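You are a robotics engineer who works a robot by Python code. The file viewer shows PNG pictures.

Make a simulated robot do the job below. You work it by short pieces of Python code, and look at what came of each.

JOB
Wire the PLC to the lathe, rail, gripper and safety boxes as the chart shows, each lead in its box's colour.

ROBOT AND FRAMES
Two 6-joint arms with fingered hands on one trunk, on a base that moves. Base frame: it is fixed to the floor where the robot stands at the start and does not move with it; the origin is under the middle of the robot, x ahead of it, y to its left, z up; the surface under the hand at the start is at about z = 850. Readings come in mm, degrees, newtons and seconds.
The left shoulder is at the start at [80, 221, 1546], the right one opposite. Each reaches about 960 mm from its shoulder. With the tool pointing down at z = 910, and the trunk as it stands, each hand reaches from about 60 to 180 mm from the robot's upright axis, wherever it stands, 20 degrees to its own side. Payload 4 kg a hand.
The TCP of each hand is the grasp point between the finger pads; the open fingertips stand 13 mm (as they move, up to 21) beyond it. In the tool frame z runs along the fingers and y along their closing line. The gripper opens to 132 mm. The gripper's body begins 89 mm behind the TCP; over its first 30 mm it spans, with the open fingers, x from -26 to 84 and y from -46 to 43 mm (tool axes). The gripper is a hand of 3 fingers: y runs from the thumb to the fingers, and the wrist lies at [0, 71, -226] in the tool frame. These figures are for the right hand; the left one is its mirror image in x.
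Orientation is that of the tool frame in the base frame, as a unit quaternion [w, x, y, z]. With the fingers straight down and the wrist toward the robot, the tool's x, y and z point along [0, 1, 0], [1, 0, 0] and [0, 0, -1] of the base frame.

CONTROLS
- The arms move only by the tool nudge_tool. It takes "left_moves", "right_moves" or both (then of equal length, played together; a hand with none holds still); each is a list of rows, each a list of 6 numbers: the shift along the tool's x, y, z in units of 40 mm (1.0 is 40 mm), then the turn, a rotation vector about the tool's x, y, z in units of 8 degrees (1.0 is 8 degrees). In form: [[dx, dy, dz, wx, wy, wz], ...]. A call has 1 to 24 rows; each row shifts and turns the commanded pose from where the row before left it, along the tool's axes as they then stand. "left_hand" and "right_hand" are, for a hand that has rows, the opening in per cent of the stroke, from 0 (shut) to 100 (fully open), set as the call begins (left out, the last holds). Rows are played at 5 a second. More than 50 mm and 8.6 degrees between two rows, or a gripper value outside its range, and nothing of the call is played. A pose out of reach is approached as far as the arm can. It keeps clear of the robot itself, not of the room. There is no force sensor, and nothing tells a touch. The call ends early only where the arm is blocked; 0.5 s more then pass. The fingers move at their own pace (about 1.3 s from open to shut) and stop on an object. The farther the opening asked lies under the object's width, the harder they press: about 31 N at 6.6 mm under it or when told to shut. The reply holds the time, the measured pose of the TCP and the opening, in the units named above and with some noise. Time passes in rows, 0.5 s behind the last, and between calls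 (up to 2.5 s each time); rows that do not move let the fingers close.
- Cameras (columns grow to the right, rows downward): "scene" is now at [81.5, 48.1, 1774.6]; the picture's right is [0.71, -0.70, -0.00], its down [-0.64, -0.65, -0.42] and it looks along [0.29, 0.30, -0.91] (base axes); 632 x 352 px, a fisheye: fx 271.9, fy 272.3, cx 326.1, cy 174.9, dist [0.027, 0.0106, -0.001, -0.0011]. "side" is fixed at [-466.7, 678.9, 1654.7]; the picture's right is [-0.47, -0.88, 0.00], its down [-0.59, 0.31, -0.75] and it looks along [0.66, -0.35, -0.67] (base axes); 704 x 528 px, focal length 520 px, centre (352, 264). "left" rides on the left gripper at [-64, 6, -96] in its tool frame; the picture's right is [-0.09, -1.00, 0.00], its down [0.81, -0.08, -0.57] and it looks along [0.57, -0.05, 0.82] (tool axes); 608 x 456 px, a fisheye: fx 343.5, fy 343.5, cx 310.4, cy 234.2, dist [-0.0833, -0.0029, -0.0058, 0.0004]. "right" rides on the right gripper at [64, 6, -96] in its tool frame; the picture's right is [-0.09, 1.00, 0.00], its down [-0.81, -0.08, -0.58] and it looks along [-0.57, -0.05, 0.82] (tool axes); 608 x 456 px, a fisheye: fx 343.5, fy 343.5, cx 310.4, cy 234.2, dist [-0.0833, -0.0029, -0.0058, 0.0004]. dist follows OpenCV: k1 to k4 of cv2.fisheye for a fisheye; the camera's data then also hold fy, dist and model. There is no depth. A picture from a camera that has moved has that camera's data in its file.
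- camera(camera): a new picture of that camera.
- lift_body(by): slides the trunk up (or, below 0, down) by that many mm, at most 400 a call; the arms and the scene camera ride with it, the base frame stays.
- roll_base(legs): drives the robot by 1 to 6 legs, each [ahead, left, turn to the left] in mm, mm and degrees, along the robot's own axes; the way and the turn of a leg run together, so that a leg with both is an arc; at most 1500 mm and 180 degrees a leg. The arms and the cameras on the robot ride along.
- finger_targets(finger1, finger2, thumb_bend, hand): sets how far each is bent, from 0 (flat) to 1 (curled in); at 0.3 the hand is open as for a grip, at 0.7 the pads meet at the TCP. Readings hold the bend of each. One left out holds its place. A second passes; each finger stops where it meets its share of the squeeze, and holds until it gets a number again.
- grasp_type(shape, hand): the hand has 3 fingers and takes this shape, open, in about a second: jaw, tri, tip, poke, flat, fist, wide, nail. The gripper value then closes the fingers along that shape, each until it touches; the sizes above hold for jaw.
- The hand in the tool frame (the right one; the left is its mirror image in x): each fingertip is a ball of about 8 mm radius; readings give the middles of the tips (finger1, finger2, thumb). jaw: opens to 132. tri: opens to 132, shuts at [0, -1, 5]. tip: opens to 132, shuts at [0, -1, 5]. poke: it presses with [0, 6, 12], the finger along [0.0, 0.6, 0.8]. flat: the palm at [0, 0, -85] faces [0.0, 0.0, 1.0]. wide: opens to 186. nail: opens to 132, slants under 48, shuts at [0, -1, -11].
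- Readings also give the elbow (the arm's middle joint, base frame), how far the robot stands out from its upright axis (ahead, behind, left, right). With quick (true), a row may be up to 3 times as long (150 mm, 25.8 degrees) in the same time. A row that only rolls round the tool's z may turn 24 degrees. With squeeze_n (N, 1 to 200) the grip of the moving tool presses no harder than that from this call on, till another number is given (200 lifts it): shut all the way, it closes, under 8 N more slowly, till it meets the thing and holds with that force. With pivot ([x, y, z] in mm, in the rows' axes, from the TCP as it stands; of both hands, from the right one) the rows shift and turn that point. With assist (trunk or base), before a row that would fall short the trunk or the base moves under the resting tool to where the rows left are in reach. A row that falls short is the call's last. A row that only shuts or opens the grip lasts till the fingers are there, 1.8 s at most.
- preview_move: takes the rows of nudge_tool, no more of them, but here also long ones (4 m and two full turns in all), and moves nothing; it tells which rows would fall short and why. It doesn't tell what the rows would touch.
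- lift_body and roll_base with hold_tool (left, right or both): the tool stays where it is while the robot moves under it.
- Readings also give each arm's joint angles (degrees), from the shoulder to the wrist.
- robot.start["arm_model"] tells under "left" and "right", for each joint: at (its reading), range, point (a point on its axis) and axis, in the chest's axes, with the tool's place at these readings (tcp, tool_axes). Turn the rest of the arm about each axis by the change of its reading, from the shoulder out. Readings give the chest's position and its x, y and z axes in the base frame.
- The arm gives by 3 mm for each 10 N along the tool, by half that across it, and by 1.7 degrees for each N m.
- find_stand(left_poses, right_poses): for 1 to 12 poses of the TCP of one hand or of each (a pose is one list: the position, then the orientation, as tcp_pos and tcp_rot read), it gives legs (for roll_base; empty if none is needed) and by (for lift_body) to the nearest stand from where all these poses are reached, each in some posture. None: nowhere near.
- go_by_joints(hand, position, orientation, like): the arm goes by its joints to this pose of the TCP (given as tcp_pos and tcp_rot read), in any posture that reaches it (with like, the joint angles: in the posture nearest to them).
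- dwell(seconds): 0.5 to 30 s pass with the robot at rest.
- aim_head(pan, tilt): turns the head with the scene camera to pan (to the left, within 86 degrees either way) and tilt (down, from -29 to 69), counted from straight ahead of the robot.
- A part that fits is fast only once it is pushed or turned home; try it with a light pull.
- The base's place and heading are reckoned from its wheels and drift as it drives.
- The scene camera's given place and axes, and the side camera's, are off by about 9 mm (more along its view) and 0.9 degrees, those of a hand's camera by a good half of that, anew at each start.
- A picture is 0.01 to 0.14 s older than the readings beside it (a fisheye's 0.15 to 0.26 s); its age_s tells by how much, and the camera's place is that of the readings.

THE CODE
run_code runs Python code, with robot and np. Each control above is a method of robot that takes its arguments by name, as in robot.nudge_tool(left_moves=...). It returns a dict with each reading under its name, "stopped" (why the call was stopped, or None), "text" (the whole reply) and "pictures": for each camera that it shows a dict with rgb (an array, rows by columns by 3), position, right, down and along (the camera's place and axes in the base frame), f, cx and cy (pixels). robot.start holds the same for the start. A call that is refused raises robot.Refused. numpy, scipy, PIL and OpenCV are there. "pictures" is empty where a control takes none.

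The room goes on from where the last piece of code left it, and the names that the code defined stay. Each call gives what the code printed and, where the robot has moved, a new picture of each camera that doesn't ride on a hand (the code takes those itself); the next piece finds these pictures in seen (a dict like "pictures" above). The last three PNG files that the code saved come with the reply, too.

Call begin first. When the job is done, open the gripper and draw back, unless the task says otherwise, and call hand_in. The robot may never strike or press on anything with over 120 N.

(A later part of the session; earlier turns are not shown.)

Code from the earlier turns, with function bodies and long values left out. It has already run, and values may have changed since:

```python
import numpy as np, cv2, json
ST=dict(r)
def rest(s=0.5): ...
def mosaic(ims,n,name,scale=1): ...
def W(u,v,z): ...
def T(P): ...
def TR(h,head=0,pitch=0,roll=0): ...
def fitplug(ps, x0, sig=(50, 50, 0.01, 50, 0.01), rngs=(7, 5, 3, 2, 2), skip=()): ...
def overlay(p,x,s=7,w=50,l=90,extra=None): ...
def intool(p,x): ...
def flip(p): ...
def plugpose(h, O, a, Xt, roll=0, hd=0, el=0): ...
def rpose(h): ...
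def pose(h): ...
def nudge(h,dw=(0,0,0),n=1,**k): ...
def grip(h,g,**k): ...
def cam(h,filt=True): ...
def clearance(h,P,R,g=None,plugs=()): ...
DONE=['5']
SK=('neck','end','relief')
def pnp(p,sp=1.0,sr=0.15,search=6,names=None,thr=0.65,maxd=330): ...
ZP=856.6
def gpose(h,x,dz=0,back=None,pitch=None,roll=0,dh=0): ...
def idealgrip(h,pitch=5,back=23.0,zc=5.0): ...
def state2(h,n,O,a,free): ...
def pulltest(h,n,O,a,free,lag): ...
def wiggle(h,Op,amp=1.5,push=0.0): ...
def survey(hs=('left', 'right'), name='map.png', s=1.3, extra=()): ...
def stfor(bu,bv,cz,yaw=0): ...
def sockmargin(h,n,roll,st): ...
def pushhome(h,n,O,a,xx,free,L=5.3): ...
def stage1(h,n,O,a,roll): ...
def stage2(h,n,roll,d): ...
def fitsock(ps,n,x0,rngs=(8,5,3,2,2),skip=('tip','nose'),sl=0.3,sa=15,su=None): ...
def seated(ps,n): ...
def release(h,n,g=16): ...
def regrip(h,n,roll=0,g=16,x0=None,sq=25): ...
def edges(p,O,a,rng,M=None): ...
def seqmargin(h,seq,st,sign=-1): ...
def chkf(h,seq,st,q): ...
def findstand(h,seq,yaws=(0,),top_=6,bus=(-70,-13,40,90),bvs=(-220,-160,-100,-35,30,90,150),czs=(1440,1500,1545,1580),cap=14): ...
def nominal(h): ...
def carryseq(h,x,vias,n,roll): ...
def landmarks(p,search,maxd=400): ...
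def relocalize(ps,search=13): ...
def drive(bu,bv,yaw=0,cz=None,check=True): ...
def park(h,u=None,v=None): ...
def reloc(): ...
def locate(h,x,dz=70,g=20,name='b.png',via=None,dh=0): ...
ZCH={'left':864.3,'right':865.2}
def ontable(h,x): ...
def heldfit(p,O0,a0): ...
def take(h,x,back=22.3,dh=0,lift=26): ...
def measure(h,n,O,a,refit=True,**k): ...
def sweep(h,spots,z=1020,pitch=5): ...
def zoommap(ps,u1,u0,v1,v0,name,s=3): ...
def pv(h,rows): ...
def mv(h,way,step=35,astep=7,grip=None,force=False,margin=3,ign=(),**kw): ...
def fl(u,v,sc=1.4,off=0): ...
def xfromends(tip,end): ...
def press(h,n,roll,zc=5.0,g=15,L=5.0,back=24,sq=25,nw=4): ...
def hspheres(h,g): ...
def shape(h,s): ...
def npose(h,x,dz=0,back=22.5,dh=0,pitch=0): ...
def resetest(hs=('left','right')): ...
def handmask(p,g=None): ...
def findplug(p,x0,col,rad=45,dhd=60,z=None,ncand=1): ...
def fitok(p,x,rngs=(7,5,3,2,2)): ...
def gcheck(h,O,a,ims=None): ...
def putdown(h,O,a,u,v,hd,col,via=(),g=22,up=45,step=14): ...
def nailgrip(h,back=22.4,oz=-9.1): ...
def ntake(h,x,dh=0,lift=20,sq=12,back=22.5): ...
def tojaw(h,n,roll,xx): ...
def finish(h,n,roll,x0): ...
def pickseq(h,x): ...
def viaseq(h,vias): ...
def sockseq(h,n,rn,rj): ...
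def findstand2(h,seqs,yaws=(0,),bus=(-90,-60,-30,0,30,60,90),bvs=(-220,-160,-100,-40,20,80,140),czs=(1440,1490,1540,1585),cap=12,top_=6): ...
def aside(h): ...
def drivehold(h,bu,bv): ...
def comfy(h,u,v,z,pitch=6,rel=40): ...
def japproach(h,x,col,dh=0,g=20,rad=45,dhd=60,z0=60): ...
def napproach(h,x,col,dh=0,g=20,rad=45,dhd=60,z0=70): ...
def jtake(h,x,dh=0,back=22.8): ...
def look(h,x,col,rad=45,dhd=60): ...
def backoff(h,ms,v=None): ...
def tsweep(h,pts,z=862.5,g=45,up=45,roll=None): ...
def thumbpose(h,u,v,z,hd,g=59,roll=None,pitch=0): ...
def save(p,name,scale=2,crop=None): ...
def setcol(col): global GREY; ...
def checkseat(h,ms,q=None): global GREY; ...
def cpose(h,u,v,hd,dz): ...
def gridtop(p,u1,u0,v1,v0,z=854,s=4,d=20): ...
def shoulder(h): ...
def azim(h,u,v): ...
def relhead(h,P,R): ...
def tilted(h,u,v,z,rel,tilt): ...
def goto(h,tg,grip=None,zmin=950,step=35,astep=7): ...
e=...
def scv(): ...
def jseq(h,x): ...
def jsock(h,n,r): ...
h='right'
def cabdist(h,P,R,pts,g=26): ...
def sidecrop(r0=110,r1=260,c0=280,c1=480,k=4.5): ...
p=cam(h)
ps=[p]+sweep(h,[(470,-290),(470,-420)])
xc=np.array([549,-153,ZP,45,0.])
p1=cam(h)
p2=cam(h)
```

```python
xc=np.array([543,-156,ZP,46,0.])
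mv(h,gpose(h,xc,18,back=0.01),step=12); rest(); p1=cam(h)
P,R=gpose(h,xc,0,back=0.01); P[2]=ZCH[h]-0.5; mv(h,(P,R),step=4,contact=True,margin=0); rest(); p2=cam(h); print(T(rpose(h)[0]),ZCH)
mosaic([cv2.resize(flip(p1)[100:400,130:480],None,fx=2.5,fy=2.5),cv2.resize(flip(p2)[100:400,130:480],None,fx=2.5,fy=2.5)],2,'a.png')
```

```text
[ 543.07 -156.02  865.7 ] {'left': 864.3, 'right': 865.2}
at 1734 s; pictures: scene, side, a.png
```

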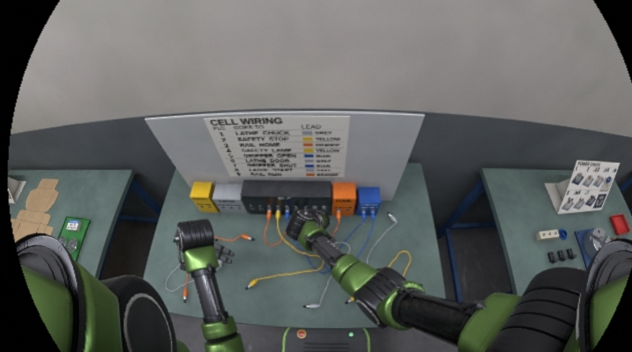

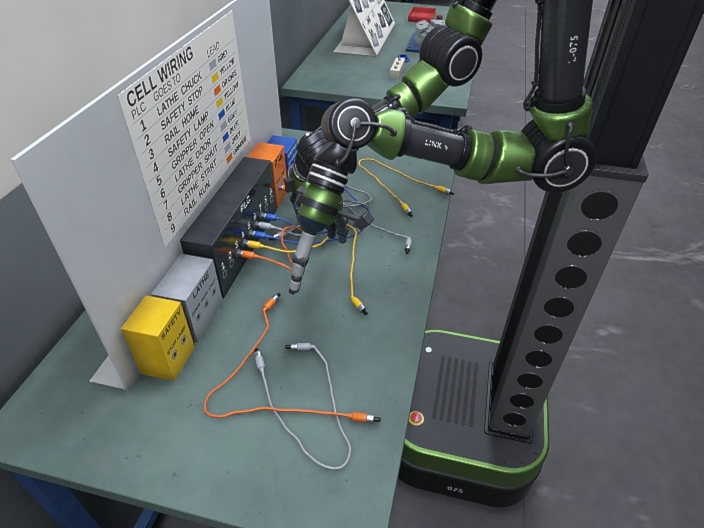

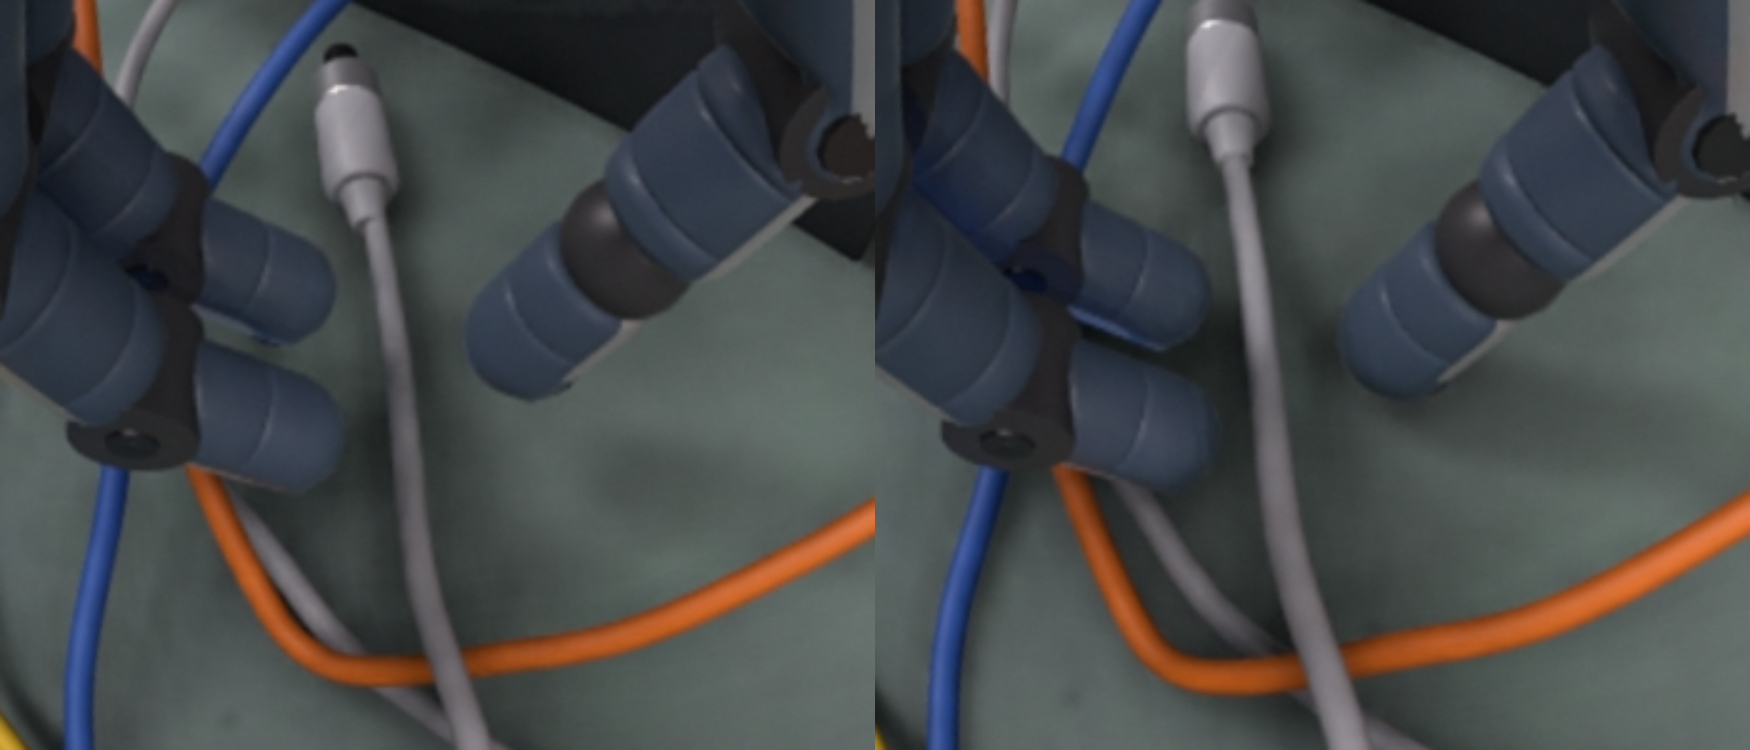

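```python
grip(h,1,squeeze_n=3); rest(); print(ST[h+'_grip_width']); p1=cam(h)
nudge(h,(-15,-20,7),n=4,contact=True); rest(); p2=cam(h); print(ST[h+'_grip_width'])
mosaic([cv2.resize(flip(p1)[60:400,130:480],None,fx=2.5,fy=2.5),cv2.resize(flip(p2)[60:400,130:480],None,fx=2.5,fy=2.5)],2,'a.png')
```

```text
0.1
0.1
at 1738 s; pictures: scene, side, a.png
```

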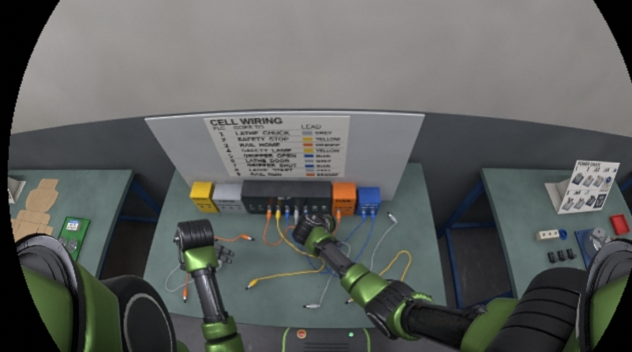

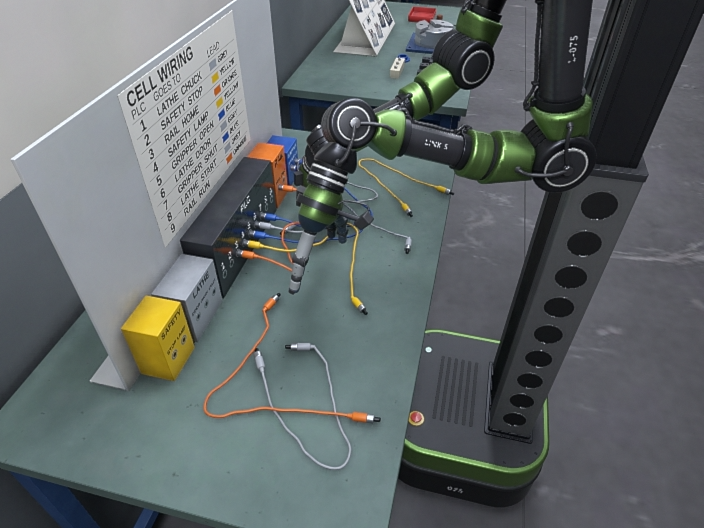

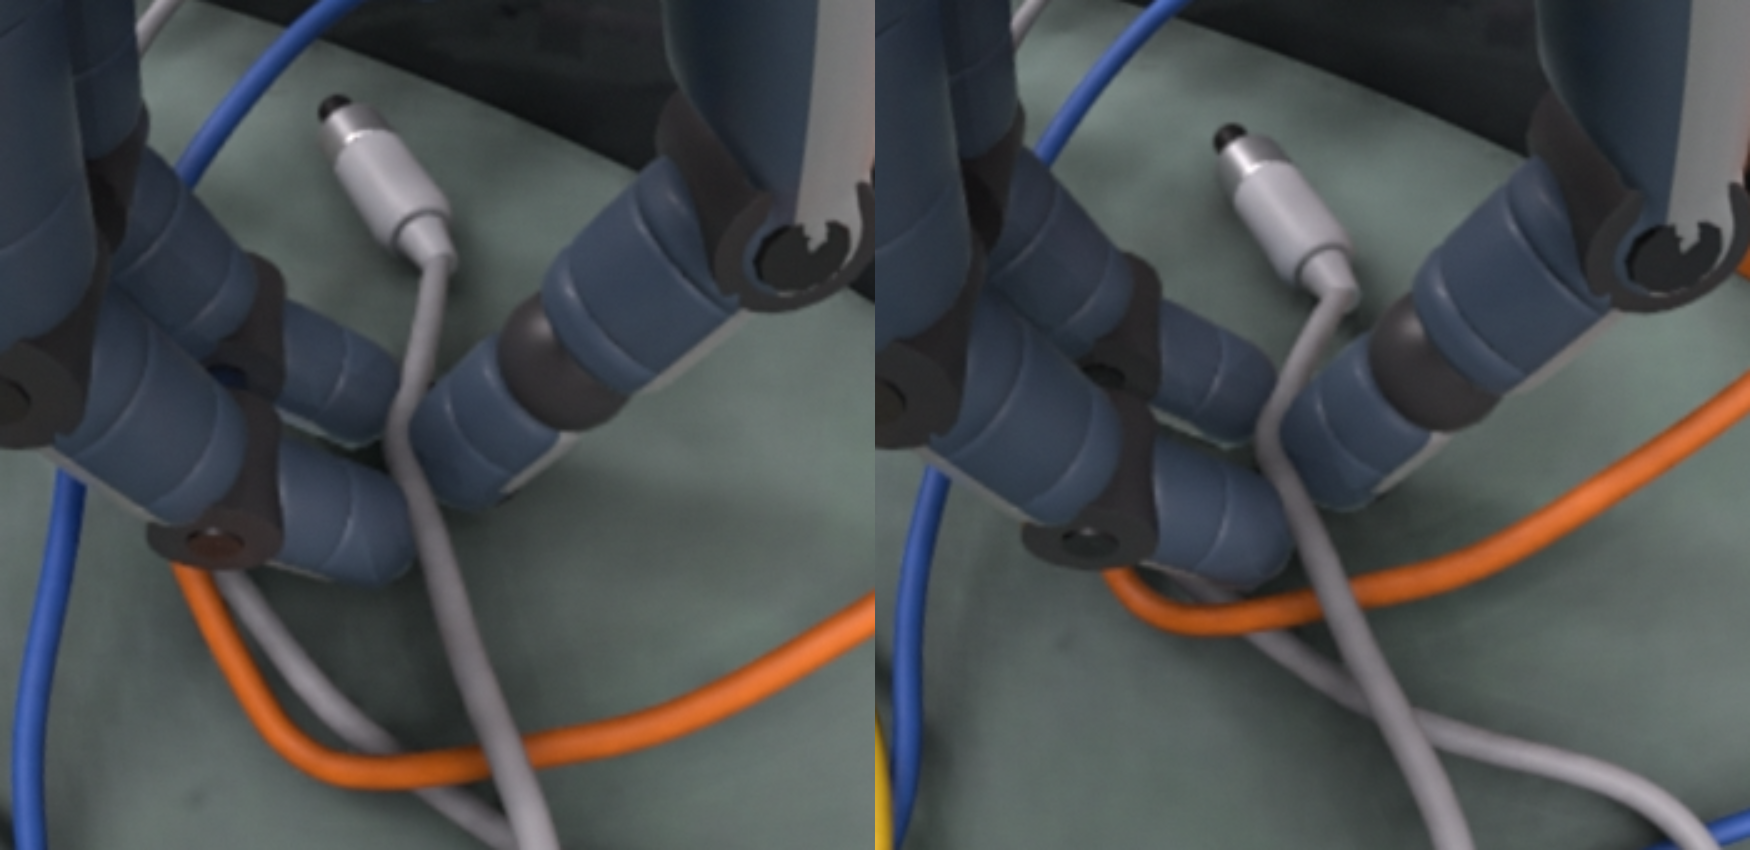

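```python
nudge(h,(-2,-8,9),n=2,contact=True); nudge(h,(-4,-16,2),n=3,contact=True); rest(); p2=cam(h)
mosaic([cv2.resize(flip(p2)[60:400,130:480],None,fx=2.5,fy=2.5),gridtop(p2,630,470,-80,-240,z=857,s=4,d=20)],2,'a.png')
```

```text
at 1741 s; pictures: scene, side, a.png
```

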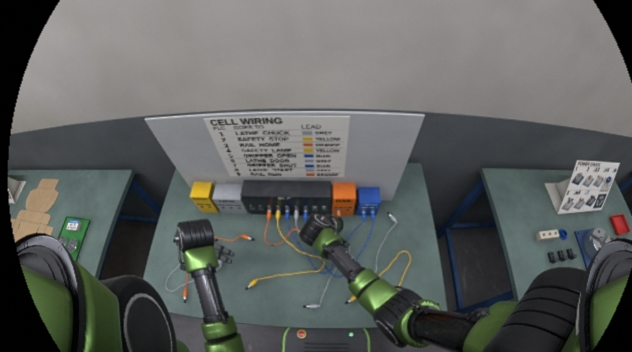

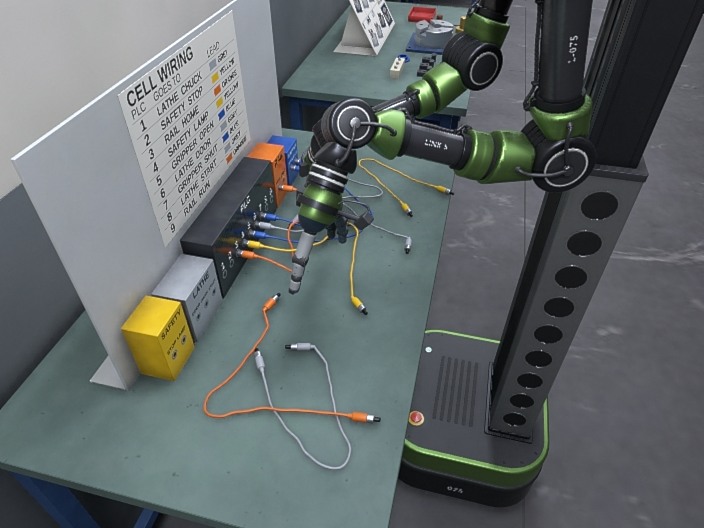

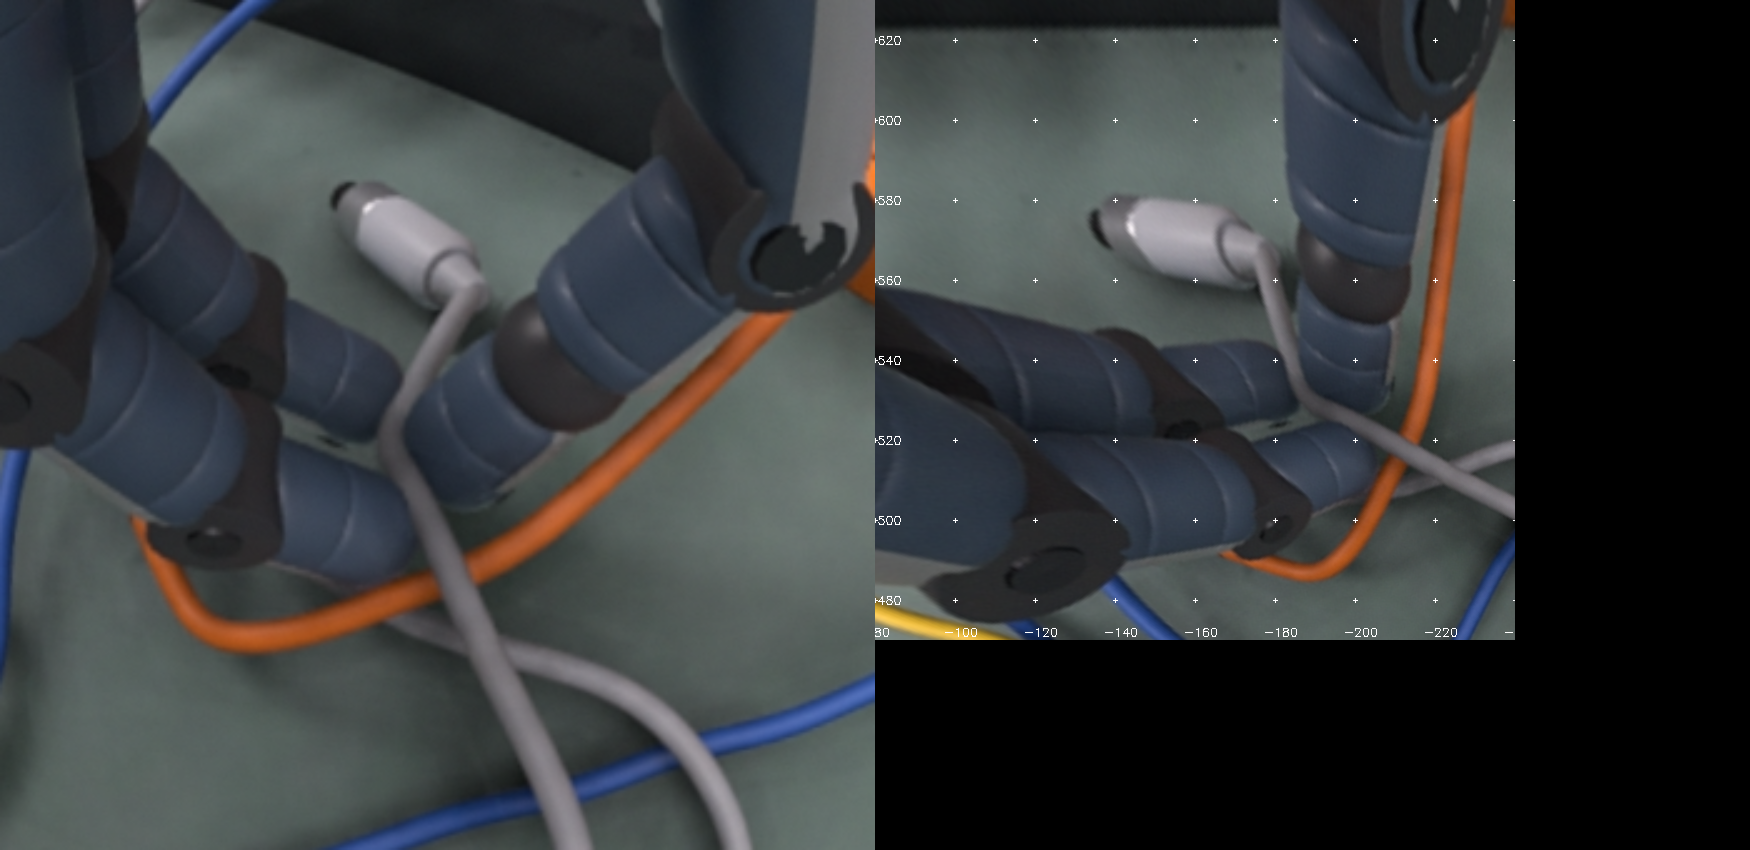

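```python
nudge(h,(4,2,-9),n=3,contact=True); grip(h,12); rest(); nudge(h,(0,0,55),n=4,contact=True); rest(1.5); resetest([h])
try:
    x,p=look(h,[575,-138,ZP,72,0],'g',35,40)
except RuntimeError as e: print(e); p=cam(h)
mosaic([gridtop(p,630,470,-80,-240,z=857,s=4,d=20),flip(p),overlay(p,x)],3,'a.png')
```

```text
look [ 575.1  -140.88  856.6    70.72    0.  ] score 1.27 e 0.18
at 1746 s; pictures: scene, side, a.png
```

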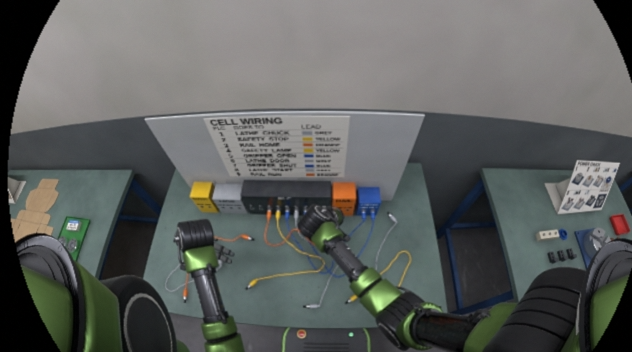

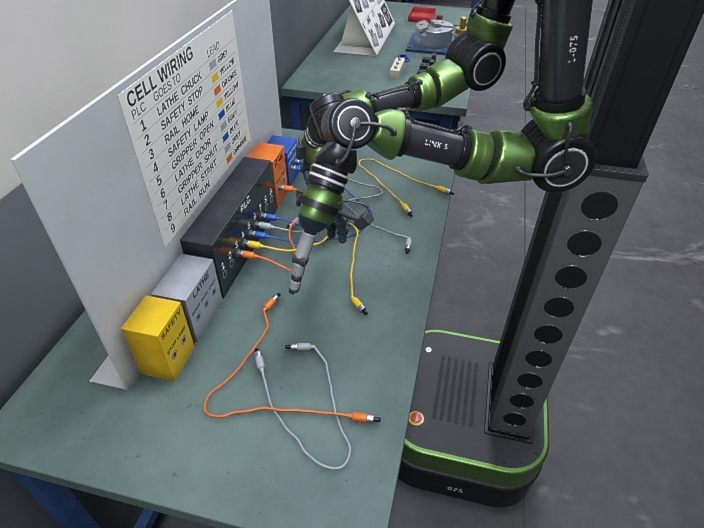

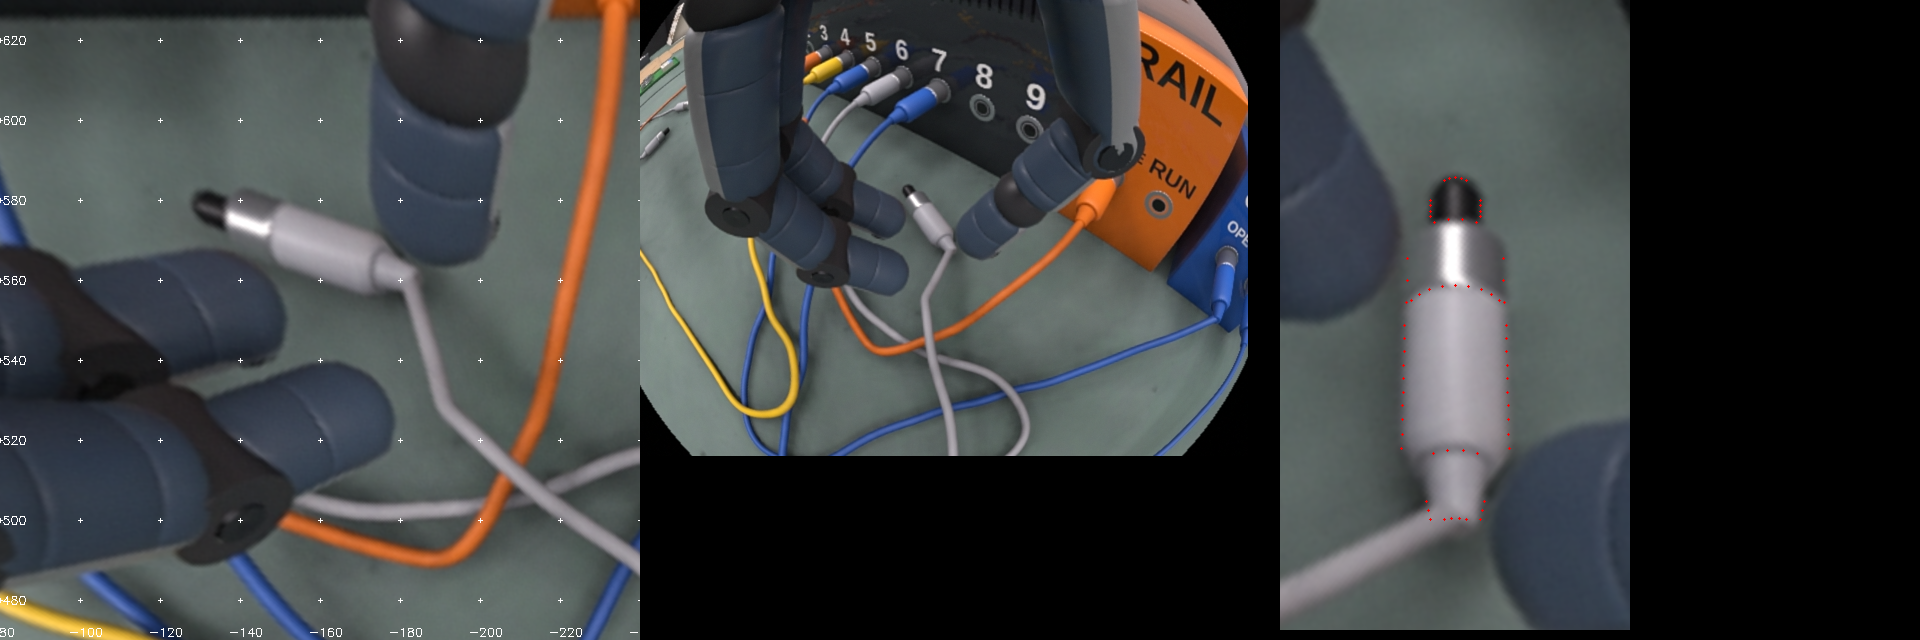

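```python
for g in(26,22):
  for dh in(0,-10,-15):
    print(g,dh,[ {k:round(float(v),1) for k,v in clearance(h,*gpose(h,x,dz,back=23.5,dh=dh),g,DONE).items()} for dz in(30,0)])
```

```text
26 0 [{'box': 9.4, 'board': 79.2, 'table': 30.8, 'plug': 39.6}, {'box': 9.4, 'board': 79.2, 'table': 0.8, 'plug': 34.9}]
26 -10 [{'box': 13.3, 'board': 83.1, 'table': 30.8, 'plug': 35.4}, {'box': 13.3, 'board': 83.1, 'table': 0.8, 'plug': 27.3}]
26 -15 [{'box': 15.8, 'board': 85.6, 'table': 30.8, 'plug': 33.3}, {'box': 15.8, 'board': 85.6, 'table': 0.8, 'plug': 23.8}]
22 0 [{'box': 10.2, 'board': 80.0, 'table': 30.8, 'plug': 38.6}, {'box': 10.2, 'board': 80.0, 'table': 0.8, 'plug': 35.1}]
22 -10 [{'box': 14.1, 'board': 83.9, 'table': 30.8, 'plug': 34.8}, {'box': 14.1, 'board': 83.9, 'table': 0.8, 'plug': 27.7}]
22 -15 [{'box': 16.5, 'board': 86.3, 'table': 30.8, 'plug': 32.9}, {'box': 16.5, 'board': 86.3, 'table': 0.8, 'plug': 24.3}]
at 1746 s; pictures: none, as the robot has not moved
```

```python
mv(h,gpose(h,x,55,back=23.5),step=15,astep=5,grip=18); x,p=look(h,x,'g',15,15)
O,a,ims=jtake(h,x,back=23.5); mosaic(ims,5,'a.png')
```

```text
look [ 575.39 -139.91  856.6    70.12    0.  ] score 1.43 e 0.22
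 O [-22.76  -1.16   9.8 ] a [-1.    0.    0.05] e 0.39 cmd [ 567.1  -161.42  864.  ] read [ 566.22 -160.19  865.6 ]
 O [-22.37  -1.05   9.8 ] a [-1.    0.    0.05] e 0.32 cmd [ 567.62 -162.28  864.  ] read [ 566.49 -160.49  865.3 ]
 O [-23.05  -0.03   9.84] a [-1.   -0.    0.05] e 0.30 cmd [ 567.99 -163.46  864.  ] read [ 568.01 -162.48  865.8 ]
{'body': 0.37, 'end': -1.17, 'front': -0.51, 'joint': 0.28, 'neck': 0.04, 'nose': -0.09, 'relief': -0.29, 'ring': 0.51, 'tip': 0.38}
held [-24.57  -2.06   9.92] [-0.99 -0.1   0.05] 0.42 10.5
lifted [-23.92  -2.37   9.88] [-0.99 -0.12  0.05] 0.36 10.5
at 1759 s; pictures: scene, side, a.png
```

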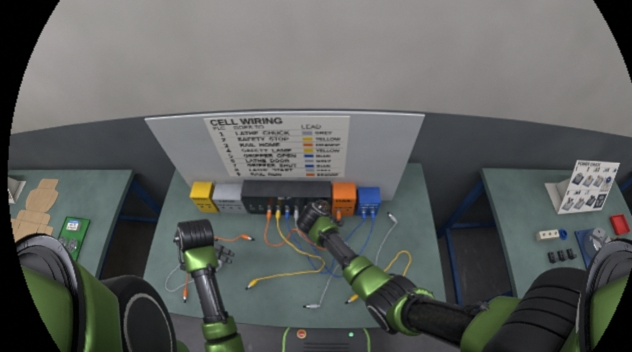

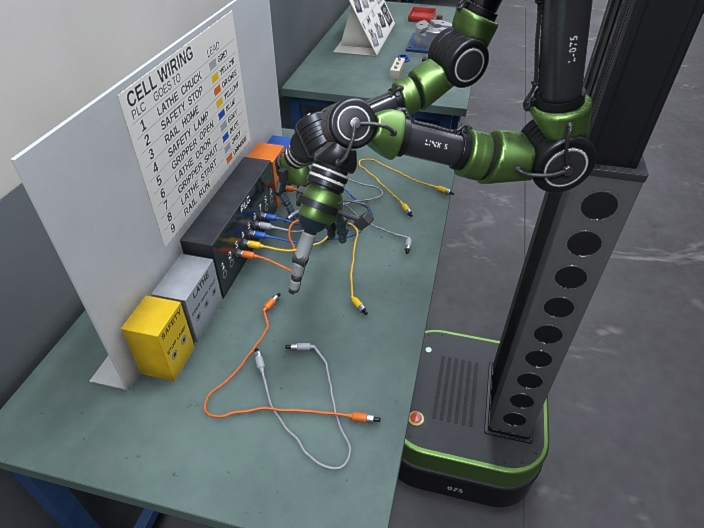

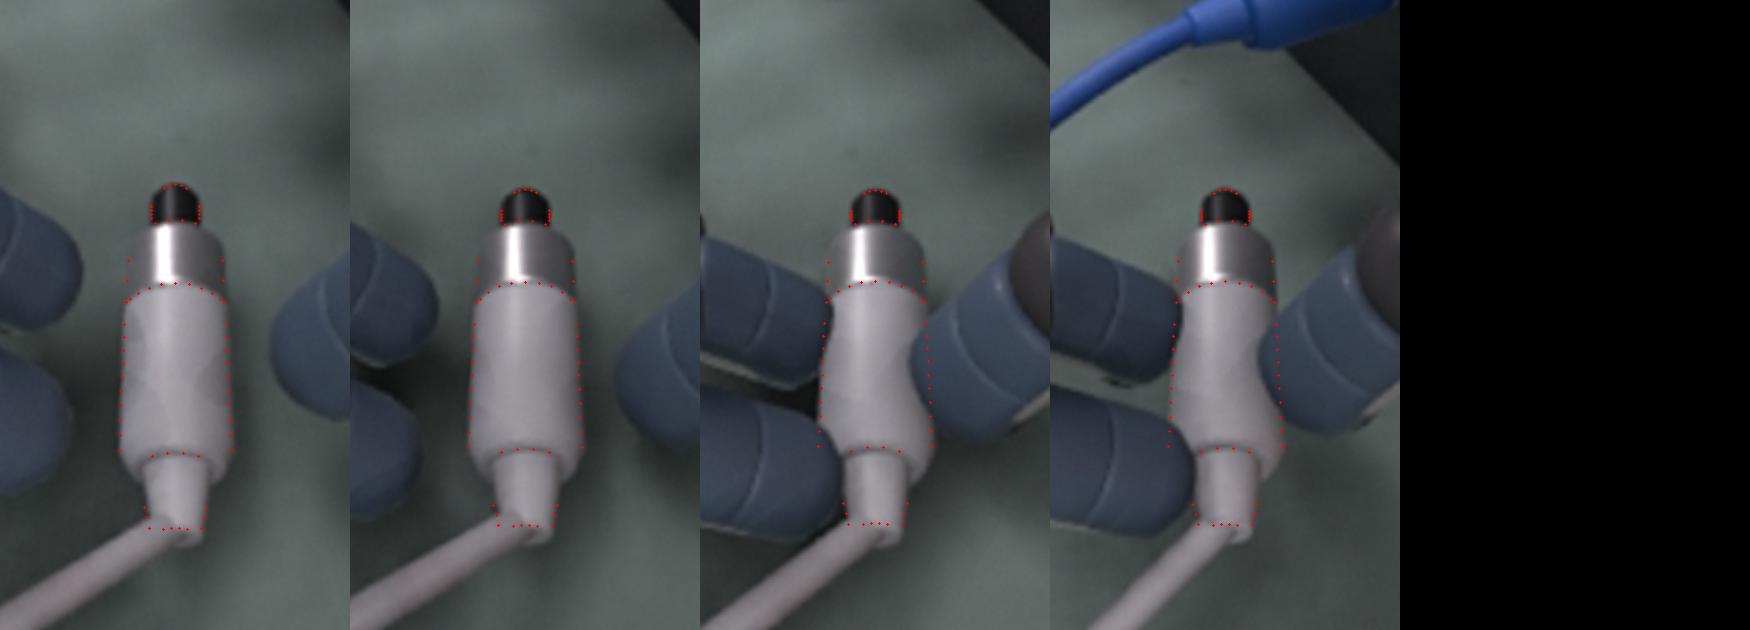

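```python
print(T(pose(h)[0]))
mv(h,[plugpose(h,O,a,[584,-152,ZP+14],0,hd=45),plugpose(h,O,a,[592,-162,ZP+8],0,hd=22)],step=8,astep=4); O,a,ok=gcheck(h,O,a)
P,R=pose(h); nudge(h,(0,0,ZCH[h]-T(P)[2]+0.3),n=3,contact=True); grip(h,18); rest(1.0); nudge(h,(0,0,30),n=4,contact=True); rest(1.5); resetest([h])
x,p=look(h,[592,-162,ZP,22,0],'g',35,40)
mosaic([gridtop(p,630,470,-80,-240,z=857,s=4,d=20),flip(p),overlay(p,x)],3,'a.png')
```

```text
[ 567.85 -163.27  889.06]
  grip [-23.62  -2.44   9.87] [-0.99 -0.11  0.05] e 0.28 w 9.7 at [ 591.14 -162.04  864.52   22.43   -0.07]
Traceback (most recent call last):
  File "code210", line 4, in <module>
    x,p=look(h,[592,-162,ZP,22,0],'g',35,40)
        ~~~~^^^^^^^^^^^^^^^^^^^^^^^^^^^^^^^^
  File "code140", line 8, in look
    setcol(col); rest(); p=cam(h); y,s_=findplug(p,x,col,rad,dhd); y,e=fitok(p,y); print('look',y,'score %.2f e %.2f'%(s_,e)); return y,p
                                        ~~~~~~~~^^^^^^^^^^^^^^^^^
  File "code109", line 22, in findplug
    if s_<1.0: raise RuntimeError(f'plug not found {out[0]}')
               ^^^^^^^^^^^^^^^^^^^^^^^^^^^^^^^^^^^^^^^^^^^^^^
RuntimeError: plug not found (0.8443490108475535, np.int64(596), np.int64(-166), np.int64(27))
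at 1769 s; pictures: scene, side
```

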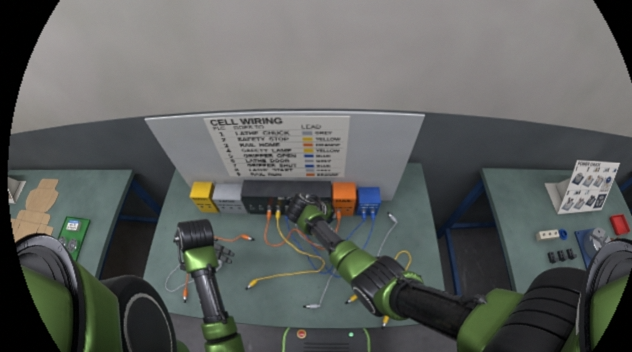

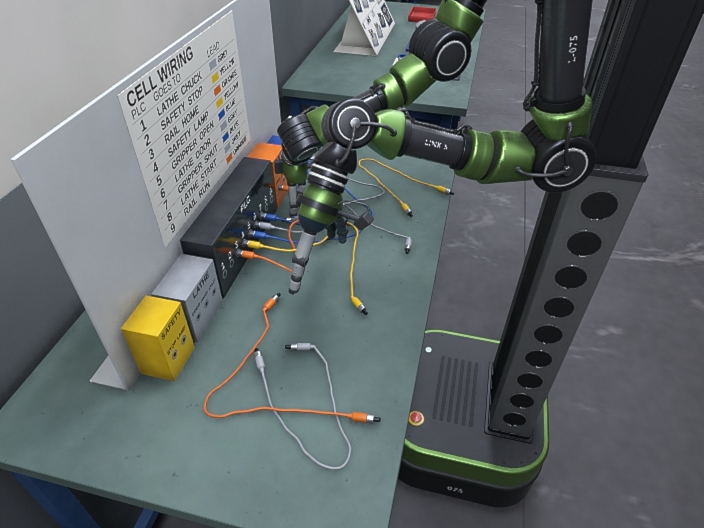

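```python
p=cam(h); x,e=fitok(p,np.array([596,-166,ZP,27,0.])); print(x,e)
mosaic([gridtop(p,630,470,-80,-240,z=857,s=4,d=20),flip(p),overlay(p,x)],3,'a.png')
```

```text
[ 593.18 -165.32  856.6    20.51    0.  ] 0.4949103868726005
at 1769 s; pictures: a.png
```

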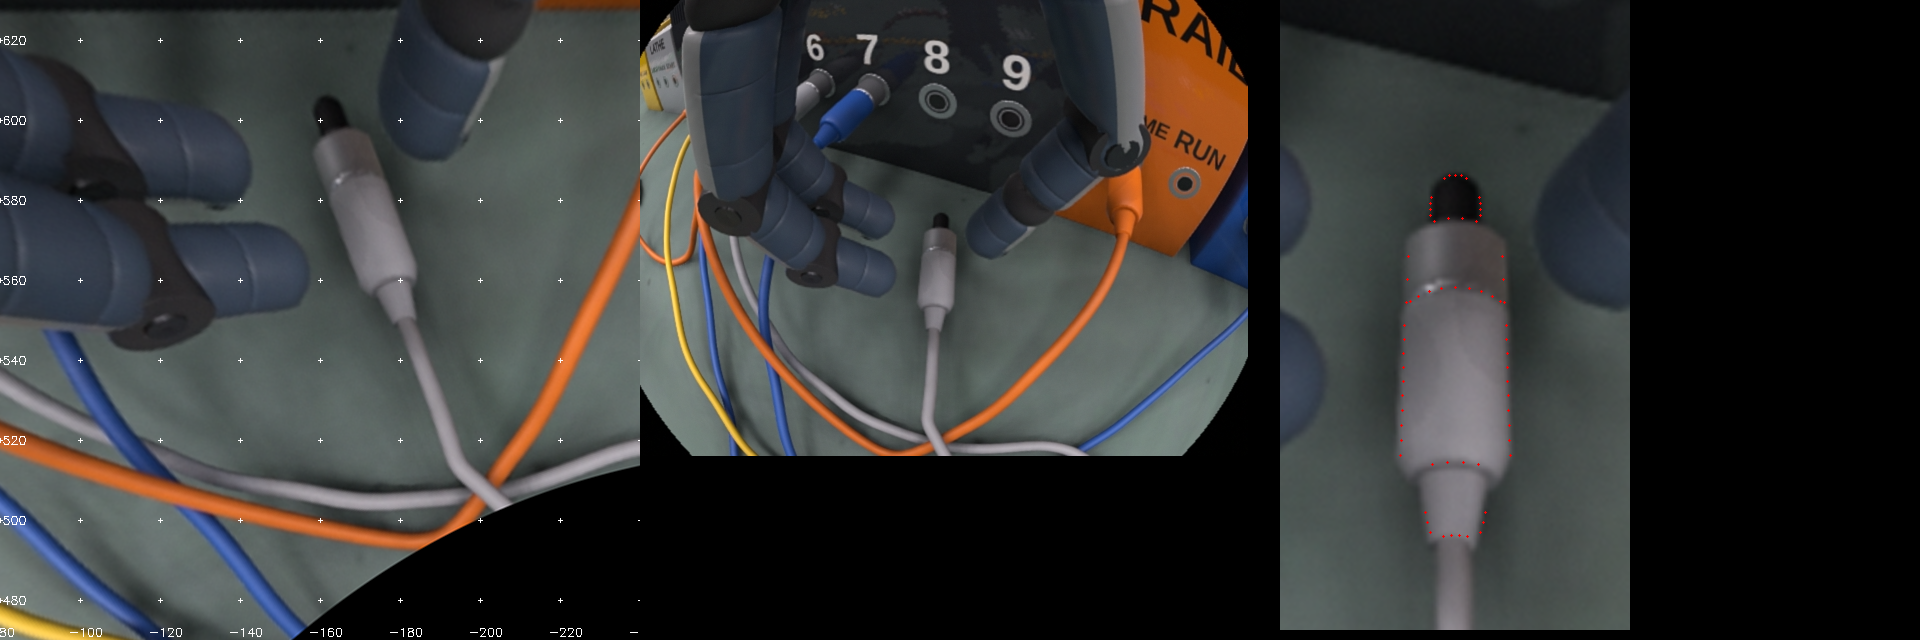

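```python
O,a,ims=jtake(h,x,back=22.2); O,a,ok=gcheck(h,O,a,ims); mosaic(ims,5,'a.png')
```

```text
Traceback (most recent call last):
  File "code212", line 1, in <module>
    O,a,ims=jtake(h,x,back=22.2); O,a,ok=gcheck(h,O,a,ims); mosaic(ims,5,'a.png')
            ~~~~~^^^^^^^^^^^^^^^
  File "code138", line 38, in jtake
    mv(h,gpose(h,x,dz,dh=dh,back=back),step=18,margin=1); rest(); p=cam(h); x,e=fitok(p,x,rg)
                                                                                ~~~~~^^^^^^^^
  File "code109", line 27, in fitok
    if e<0.02 or e>0.75 or frac<0.6: raise RuntimeError(f'bad fit {y} e {e} frac {frac}')
                                     ^^^^^^^^^^^^^^^^^^^^^^^^^^^^^^^^^^^^^^^^^^^^^^^^^^^^
RuntimeError: bad fit [ 592.32 -164.78  856.6    20.39    0.  ] e 0.7596718070285268 frac 0.8269230769230769
at 1772 s; pictures: scene, side
```

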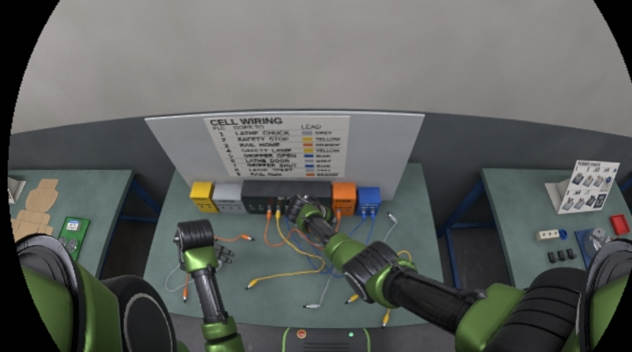

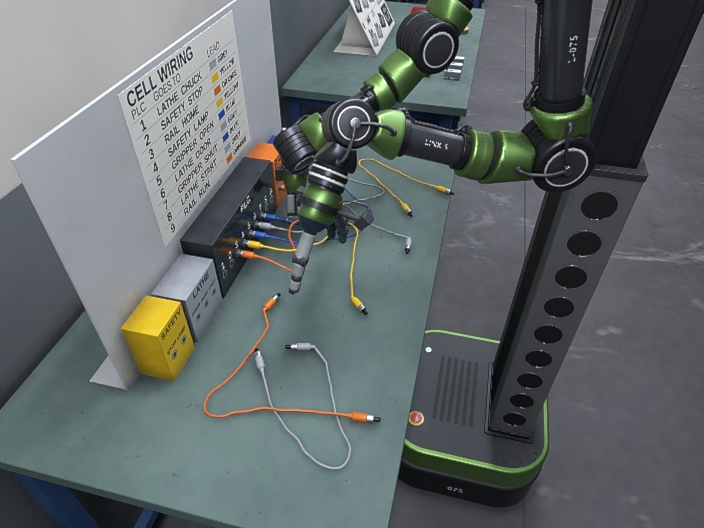

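```python
p=cam(h); print(T(p['P']),T(rpose(h)[0]),T(pose(h)[0]))
ims=[]
for dz in(-2,-1,0,1,2):
    try:
        y,e=fitok(p,np.array([592.3,-164.8,ZP+dz,20.4,0.])); print(dz,y,e); ims.append(overlay(p,y))
    except RuntimeError as e: print(dz,e)
mosaic(ims,5,'a.png')
```

```text
[ 570.3  -170.97  873.1 ] [ 570.2  -170.74  873.5 ] [ 570.5  -171.75  873.04]
-2 bad fit [ 594.2  -164.25  854.6    20.65    0.  ] e 1.0585700368527096 frac 0.8653846153846154
-1 bad fit [ 593.25 -164.52  855.6    20.52    0.  ] e 0.9069310500327844 frac 0.8461538461538461
0 bad fit [ 592.31 -164.78  856.6    20.39    0.  ] e 0.7613974974669558 frac 0.8269230769230769
1 [ 591.36 -165.04  857.6    20.21   -0.  ] 0.5936803554324787
2 [ 590.41 -165.28  858.6    19.9    -0.  ] 0.4344317834606608
at 1772 s; pictures: a.png
```

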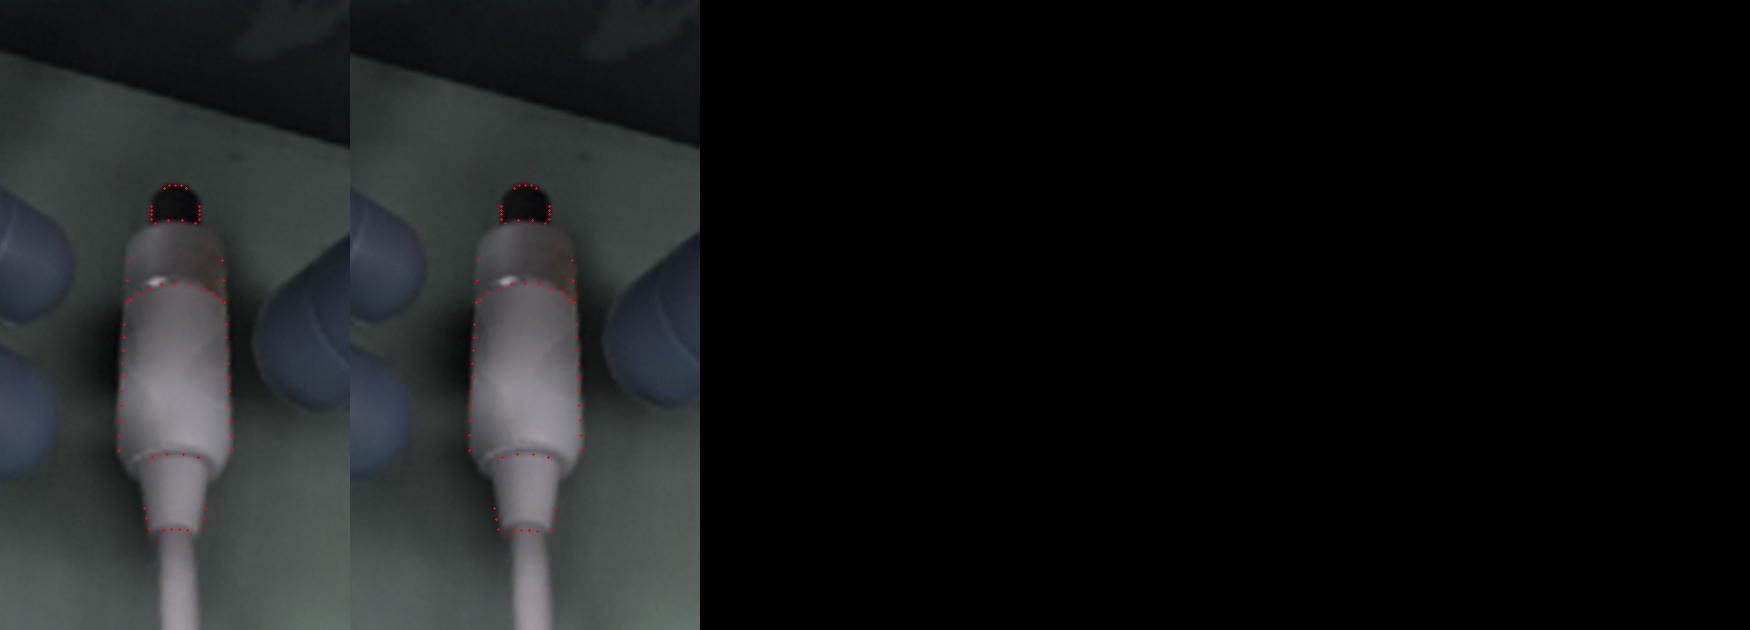

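```python
for dz in(2,3,4,5):
  for el in(-6,-3,0,3):
    y,e,E=fitplug([p],np.array([592.3-dz*0.95,-165,ZP+dz,20,el]),rngs=(5,3,2,2),skip=SK); print(dz,el,y,round(e,2))
```

```text
2 -6 [ 591.44 -164.95  858.6    19.59   -6.  ] 0.78
2 -3 [ 590.87 -165.15  858.6    19.83   -3.  ] 0.52
2 0 [ 590.41 -165.28  858.6    19.9    -0.  ] 0.43
2 3 [ 590.58 -165.3   858.6    20.43    3.  ] 0.69
3 -6 [ 590.46 -165.25  859.6    19.6    -6.  ] 0.77
3 -3 [ 589.9  -165.44  859.6    19.79   -3.  ] 0.45
3 0 [ 589.49 -165.58  859.6    20.02   -0.  ] 0.37
3 3 [ 589.7  -165.55  859.6    20.32    3.  ] 0.62
4 -6 [ 589.49 -165.55  860.6    19.61   -6.  ] 0.77
4 -3 [ 588.92 -165.75  860.6    19.77   -3.  ] 0.41
4 0 [ 588.55 -165.85  860.6    20.01   -0.  ] 0.37
4 3 [ 588.82 -165.81  860.6    20.11    3.  ] 0.61
5 -6 [ 588.52 -165.85  861.6    19.61   -6.  ] 0.79
5 -3 [ 587.94 -166.05  861.6    19.79   -3.  ] 0.4
5 0 [ 587.62 -166.13  861.6    19.97   -0.  ] 0.43
5 3 [ 587.93 -166.09  861.6    20.03    3.  ] 0.63
at 1772 s; pictures: none, as the robot has not moved
```

```python
p=cam(h); q,o,inf=pnp(p,sp=3); print(o,inf,T(q['P']),T(p['P']))
y,e,E=fitplug([q],np.array([590,-165,ZP+2,20,0]),sig=(50,50,5,50,3),rngs=(5,3,2,2),skip=SK); print(y,e,intool(q,y))
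save(flip(p),'a.png',2)
```

```text
{'8': (array([334.46, 394.28]), 0.7721405029296875), '9': (array([252.47, 385.44]), 0.7301844954490662), 'RUN': (array([ 65.25, 332.84]), 0.8428720831871033), 't2': (array([585.65, 392.66]), 0.922435998916626), 't3': (array([568.08, 400.83]), 0.865554928779602), 't9': (array([248.65, 434.73]), 0.9836886525154114), 'tRUN': (array([ 52.58, 369.37]), 0.9825226068496704)} {'d': array([ 0.01,  1.12, -0.39]), 'r': array([ 0.11, -0.01, -0.05]), 'rms': 0.11, 'sd': array([0.12, 0.14, 0.21])} [ 570.31 -169.84  872.72] [ 570.3  -170.97  873.1 ]
[ 587.76 -164.97  861.12   19.88   -0.36] 0.40177019117502755 (array([-17.34,  -1.51,  12.65]), array([-1.  , -0.01,  0.07]))
at 1772 s; pictures: a.png
```

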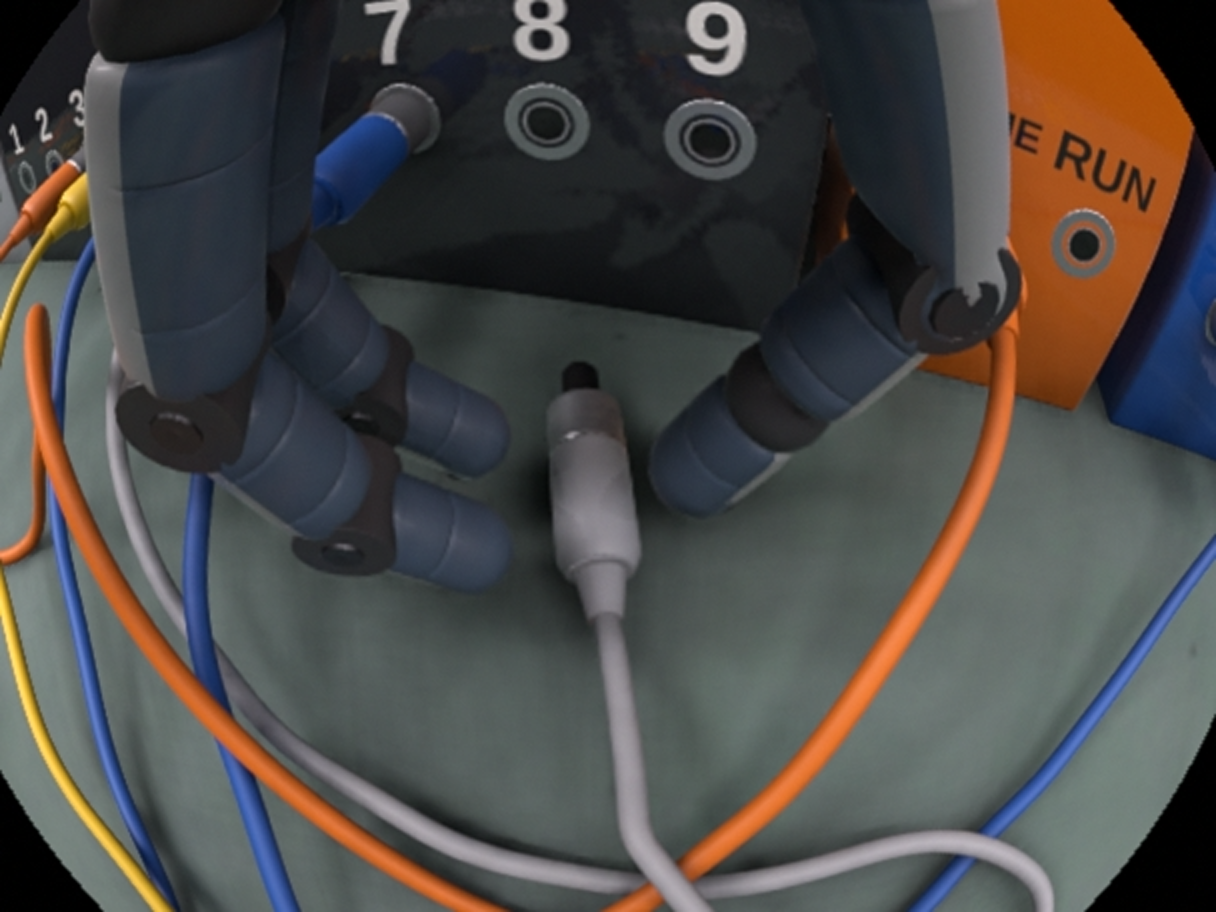

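```python
O,a,ims=take(h,np.array([592.3,-164.8,ZP,20.4,0.]),back=22.2); O,a,ok=gcheck(h,O,a,ims); mosaic(ims,5,'a.png')
```

```text
O [-20.95  -1.72   9.87] a [-1.    0.    0.06] e 0.75 cmd [ 570.91 -172.22  864.  ] read [ 570.29 -170.39  864.5 ]
 O [-21.05  -0.21   9.91] a [-1.    0.    0.06] e 0.68 cmd [ 570.34 -173.83  864.  ] read [ 570.74 -171.33  865.5 ]
 O [-22.04   0.13   9.93] a [-1.    0.    0.06] e 0.64 cmd [ 569.39 -174.11  864.  ] read [ 571.48 -173.49  864.5 ]
{'body': 0.99, 'end': 0.74, 'front': -0.26, 'joint': 0.92, 'neck': 0.46, 'nose': 0.02, 'relief': -0.43, 'ring': 1.34, 'tip': 0.19}
held [-22.42  -1.84   9.95] [-1.   -0.06  0.06] 0.27 13.7
lifted [-22.89  -1.79   9.98] [-0.99 -0.09  0.06] 0.19 12.7
  grip [-22.89  -1.79   9.98] [-0.99 -0.09  0.06] e 0.19 w 12.7 at [ 591.59 -167.9   880.22   15.37   -0.22]
at 1780 s; pictures: scene, side, a.png
```

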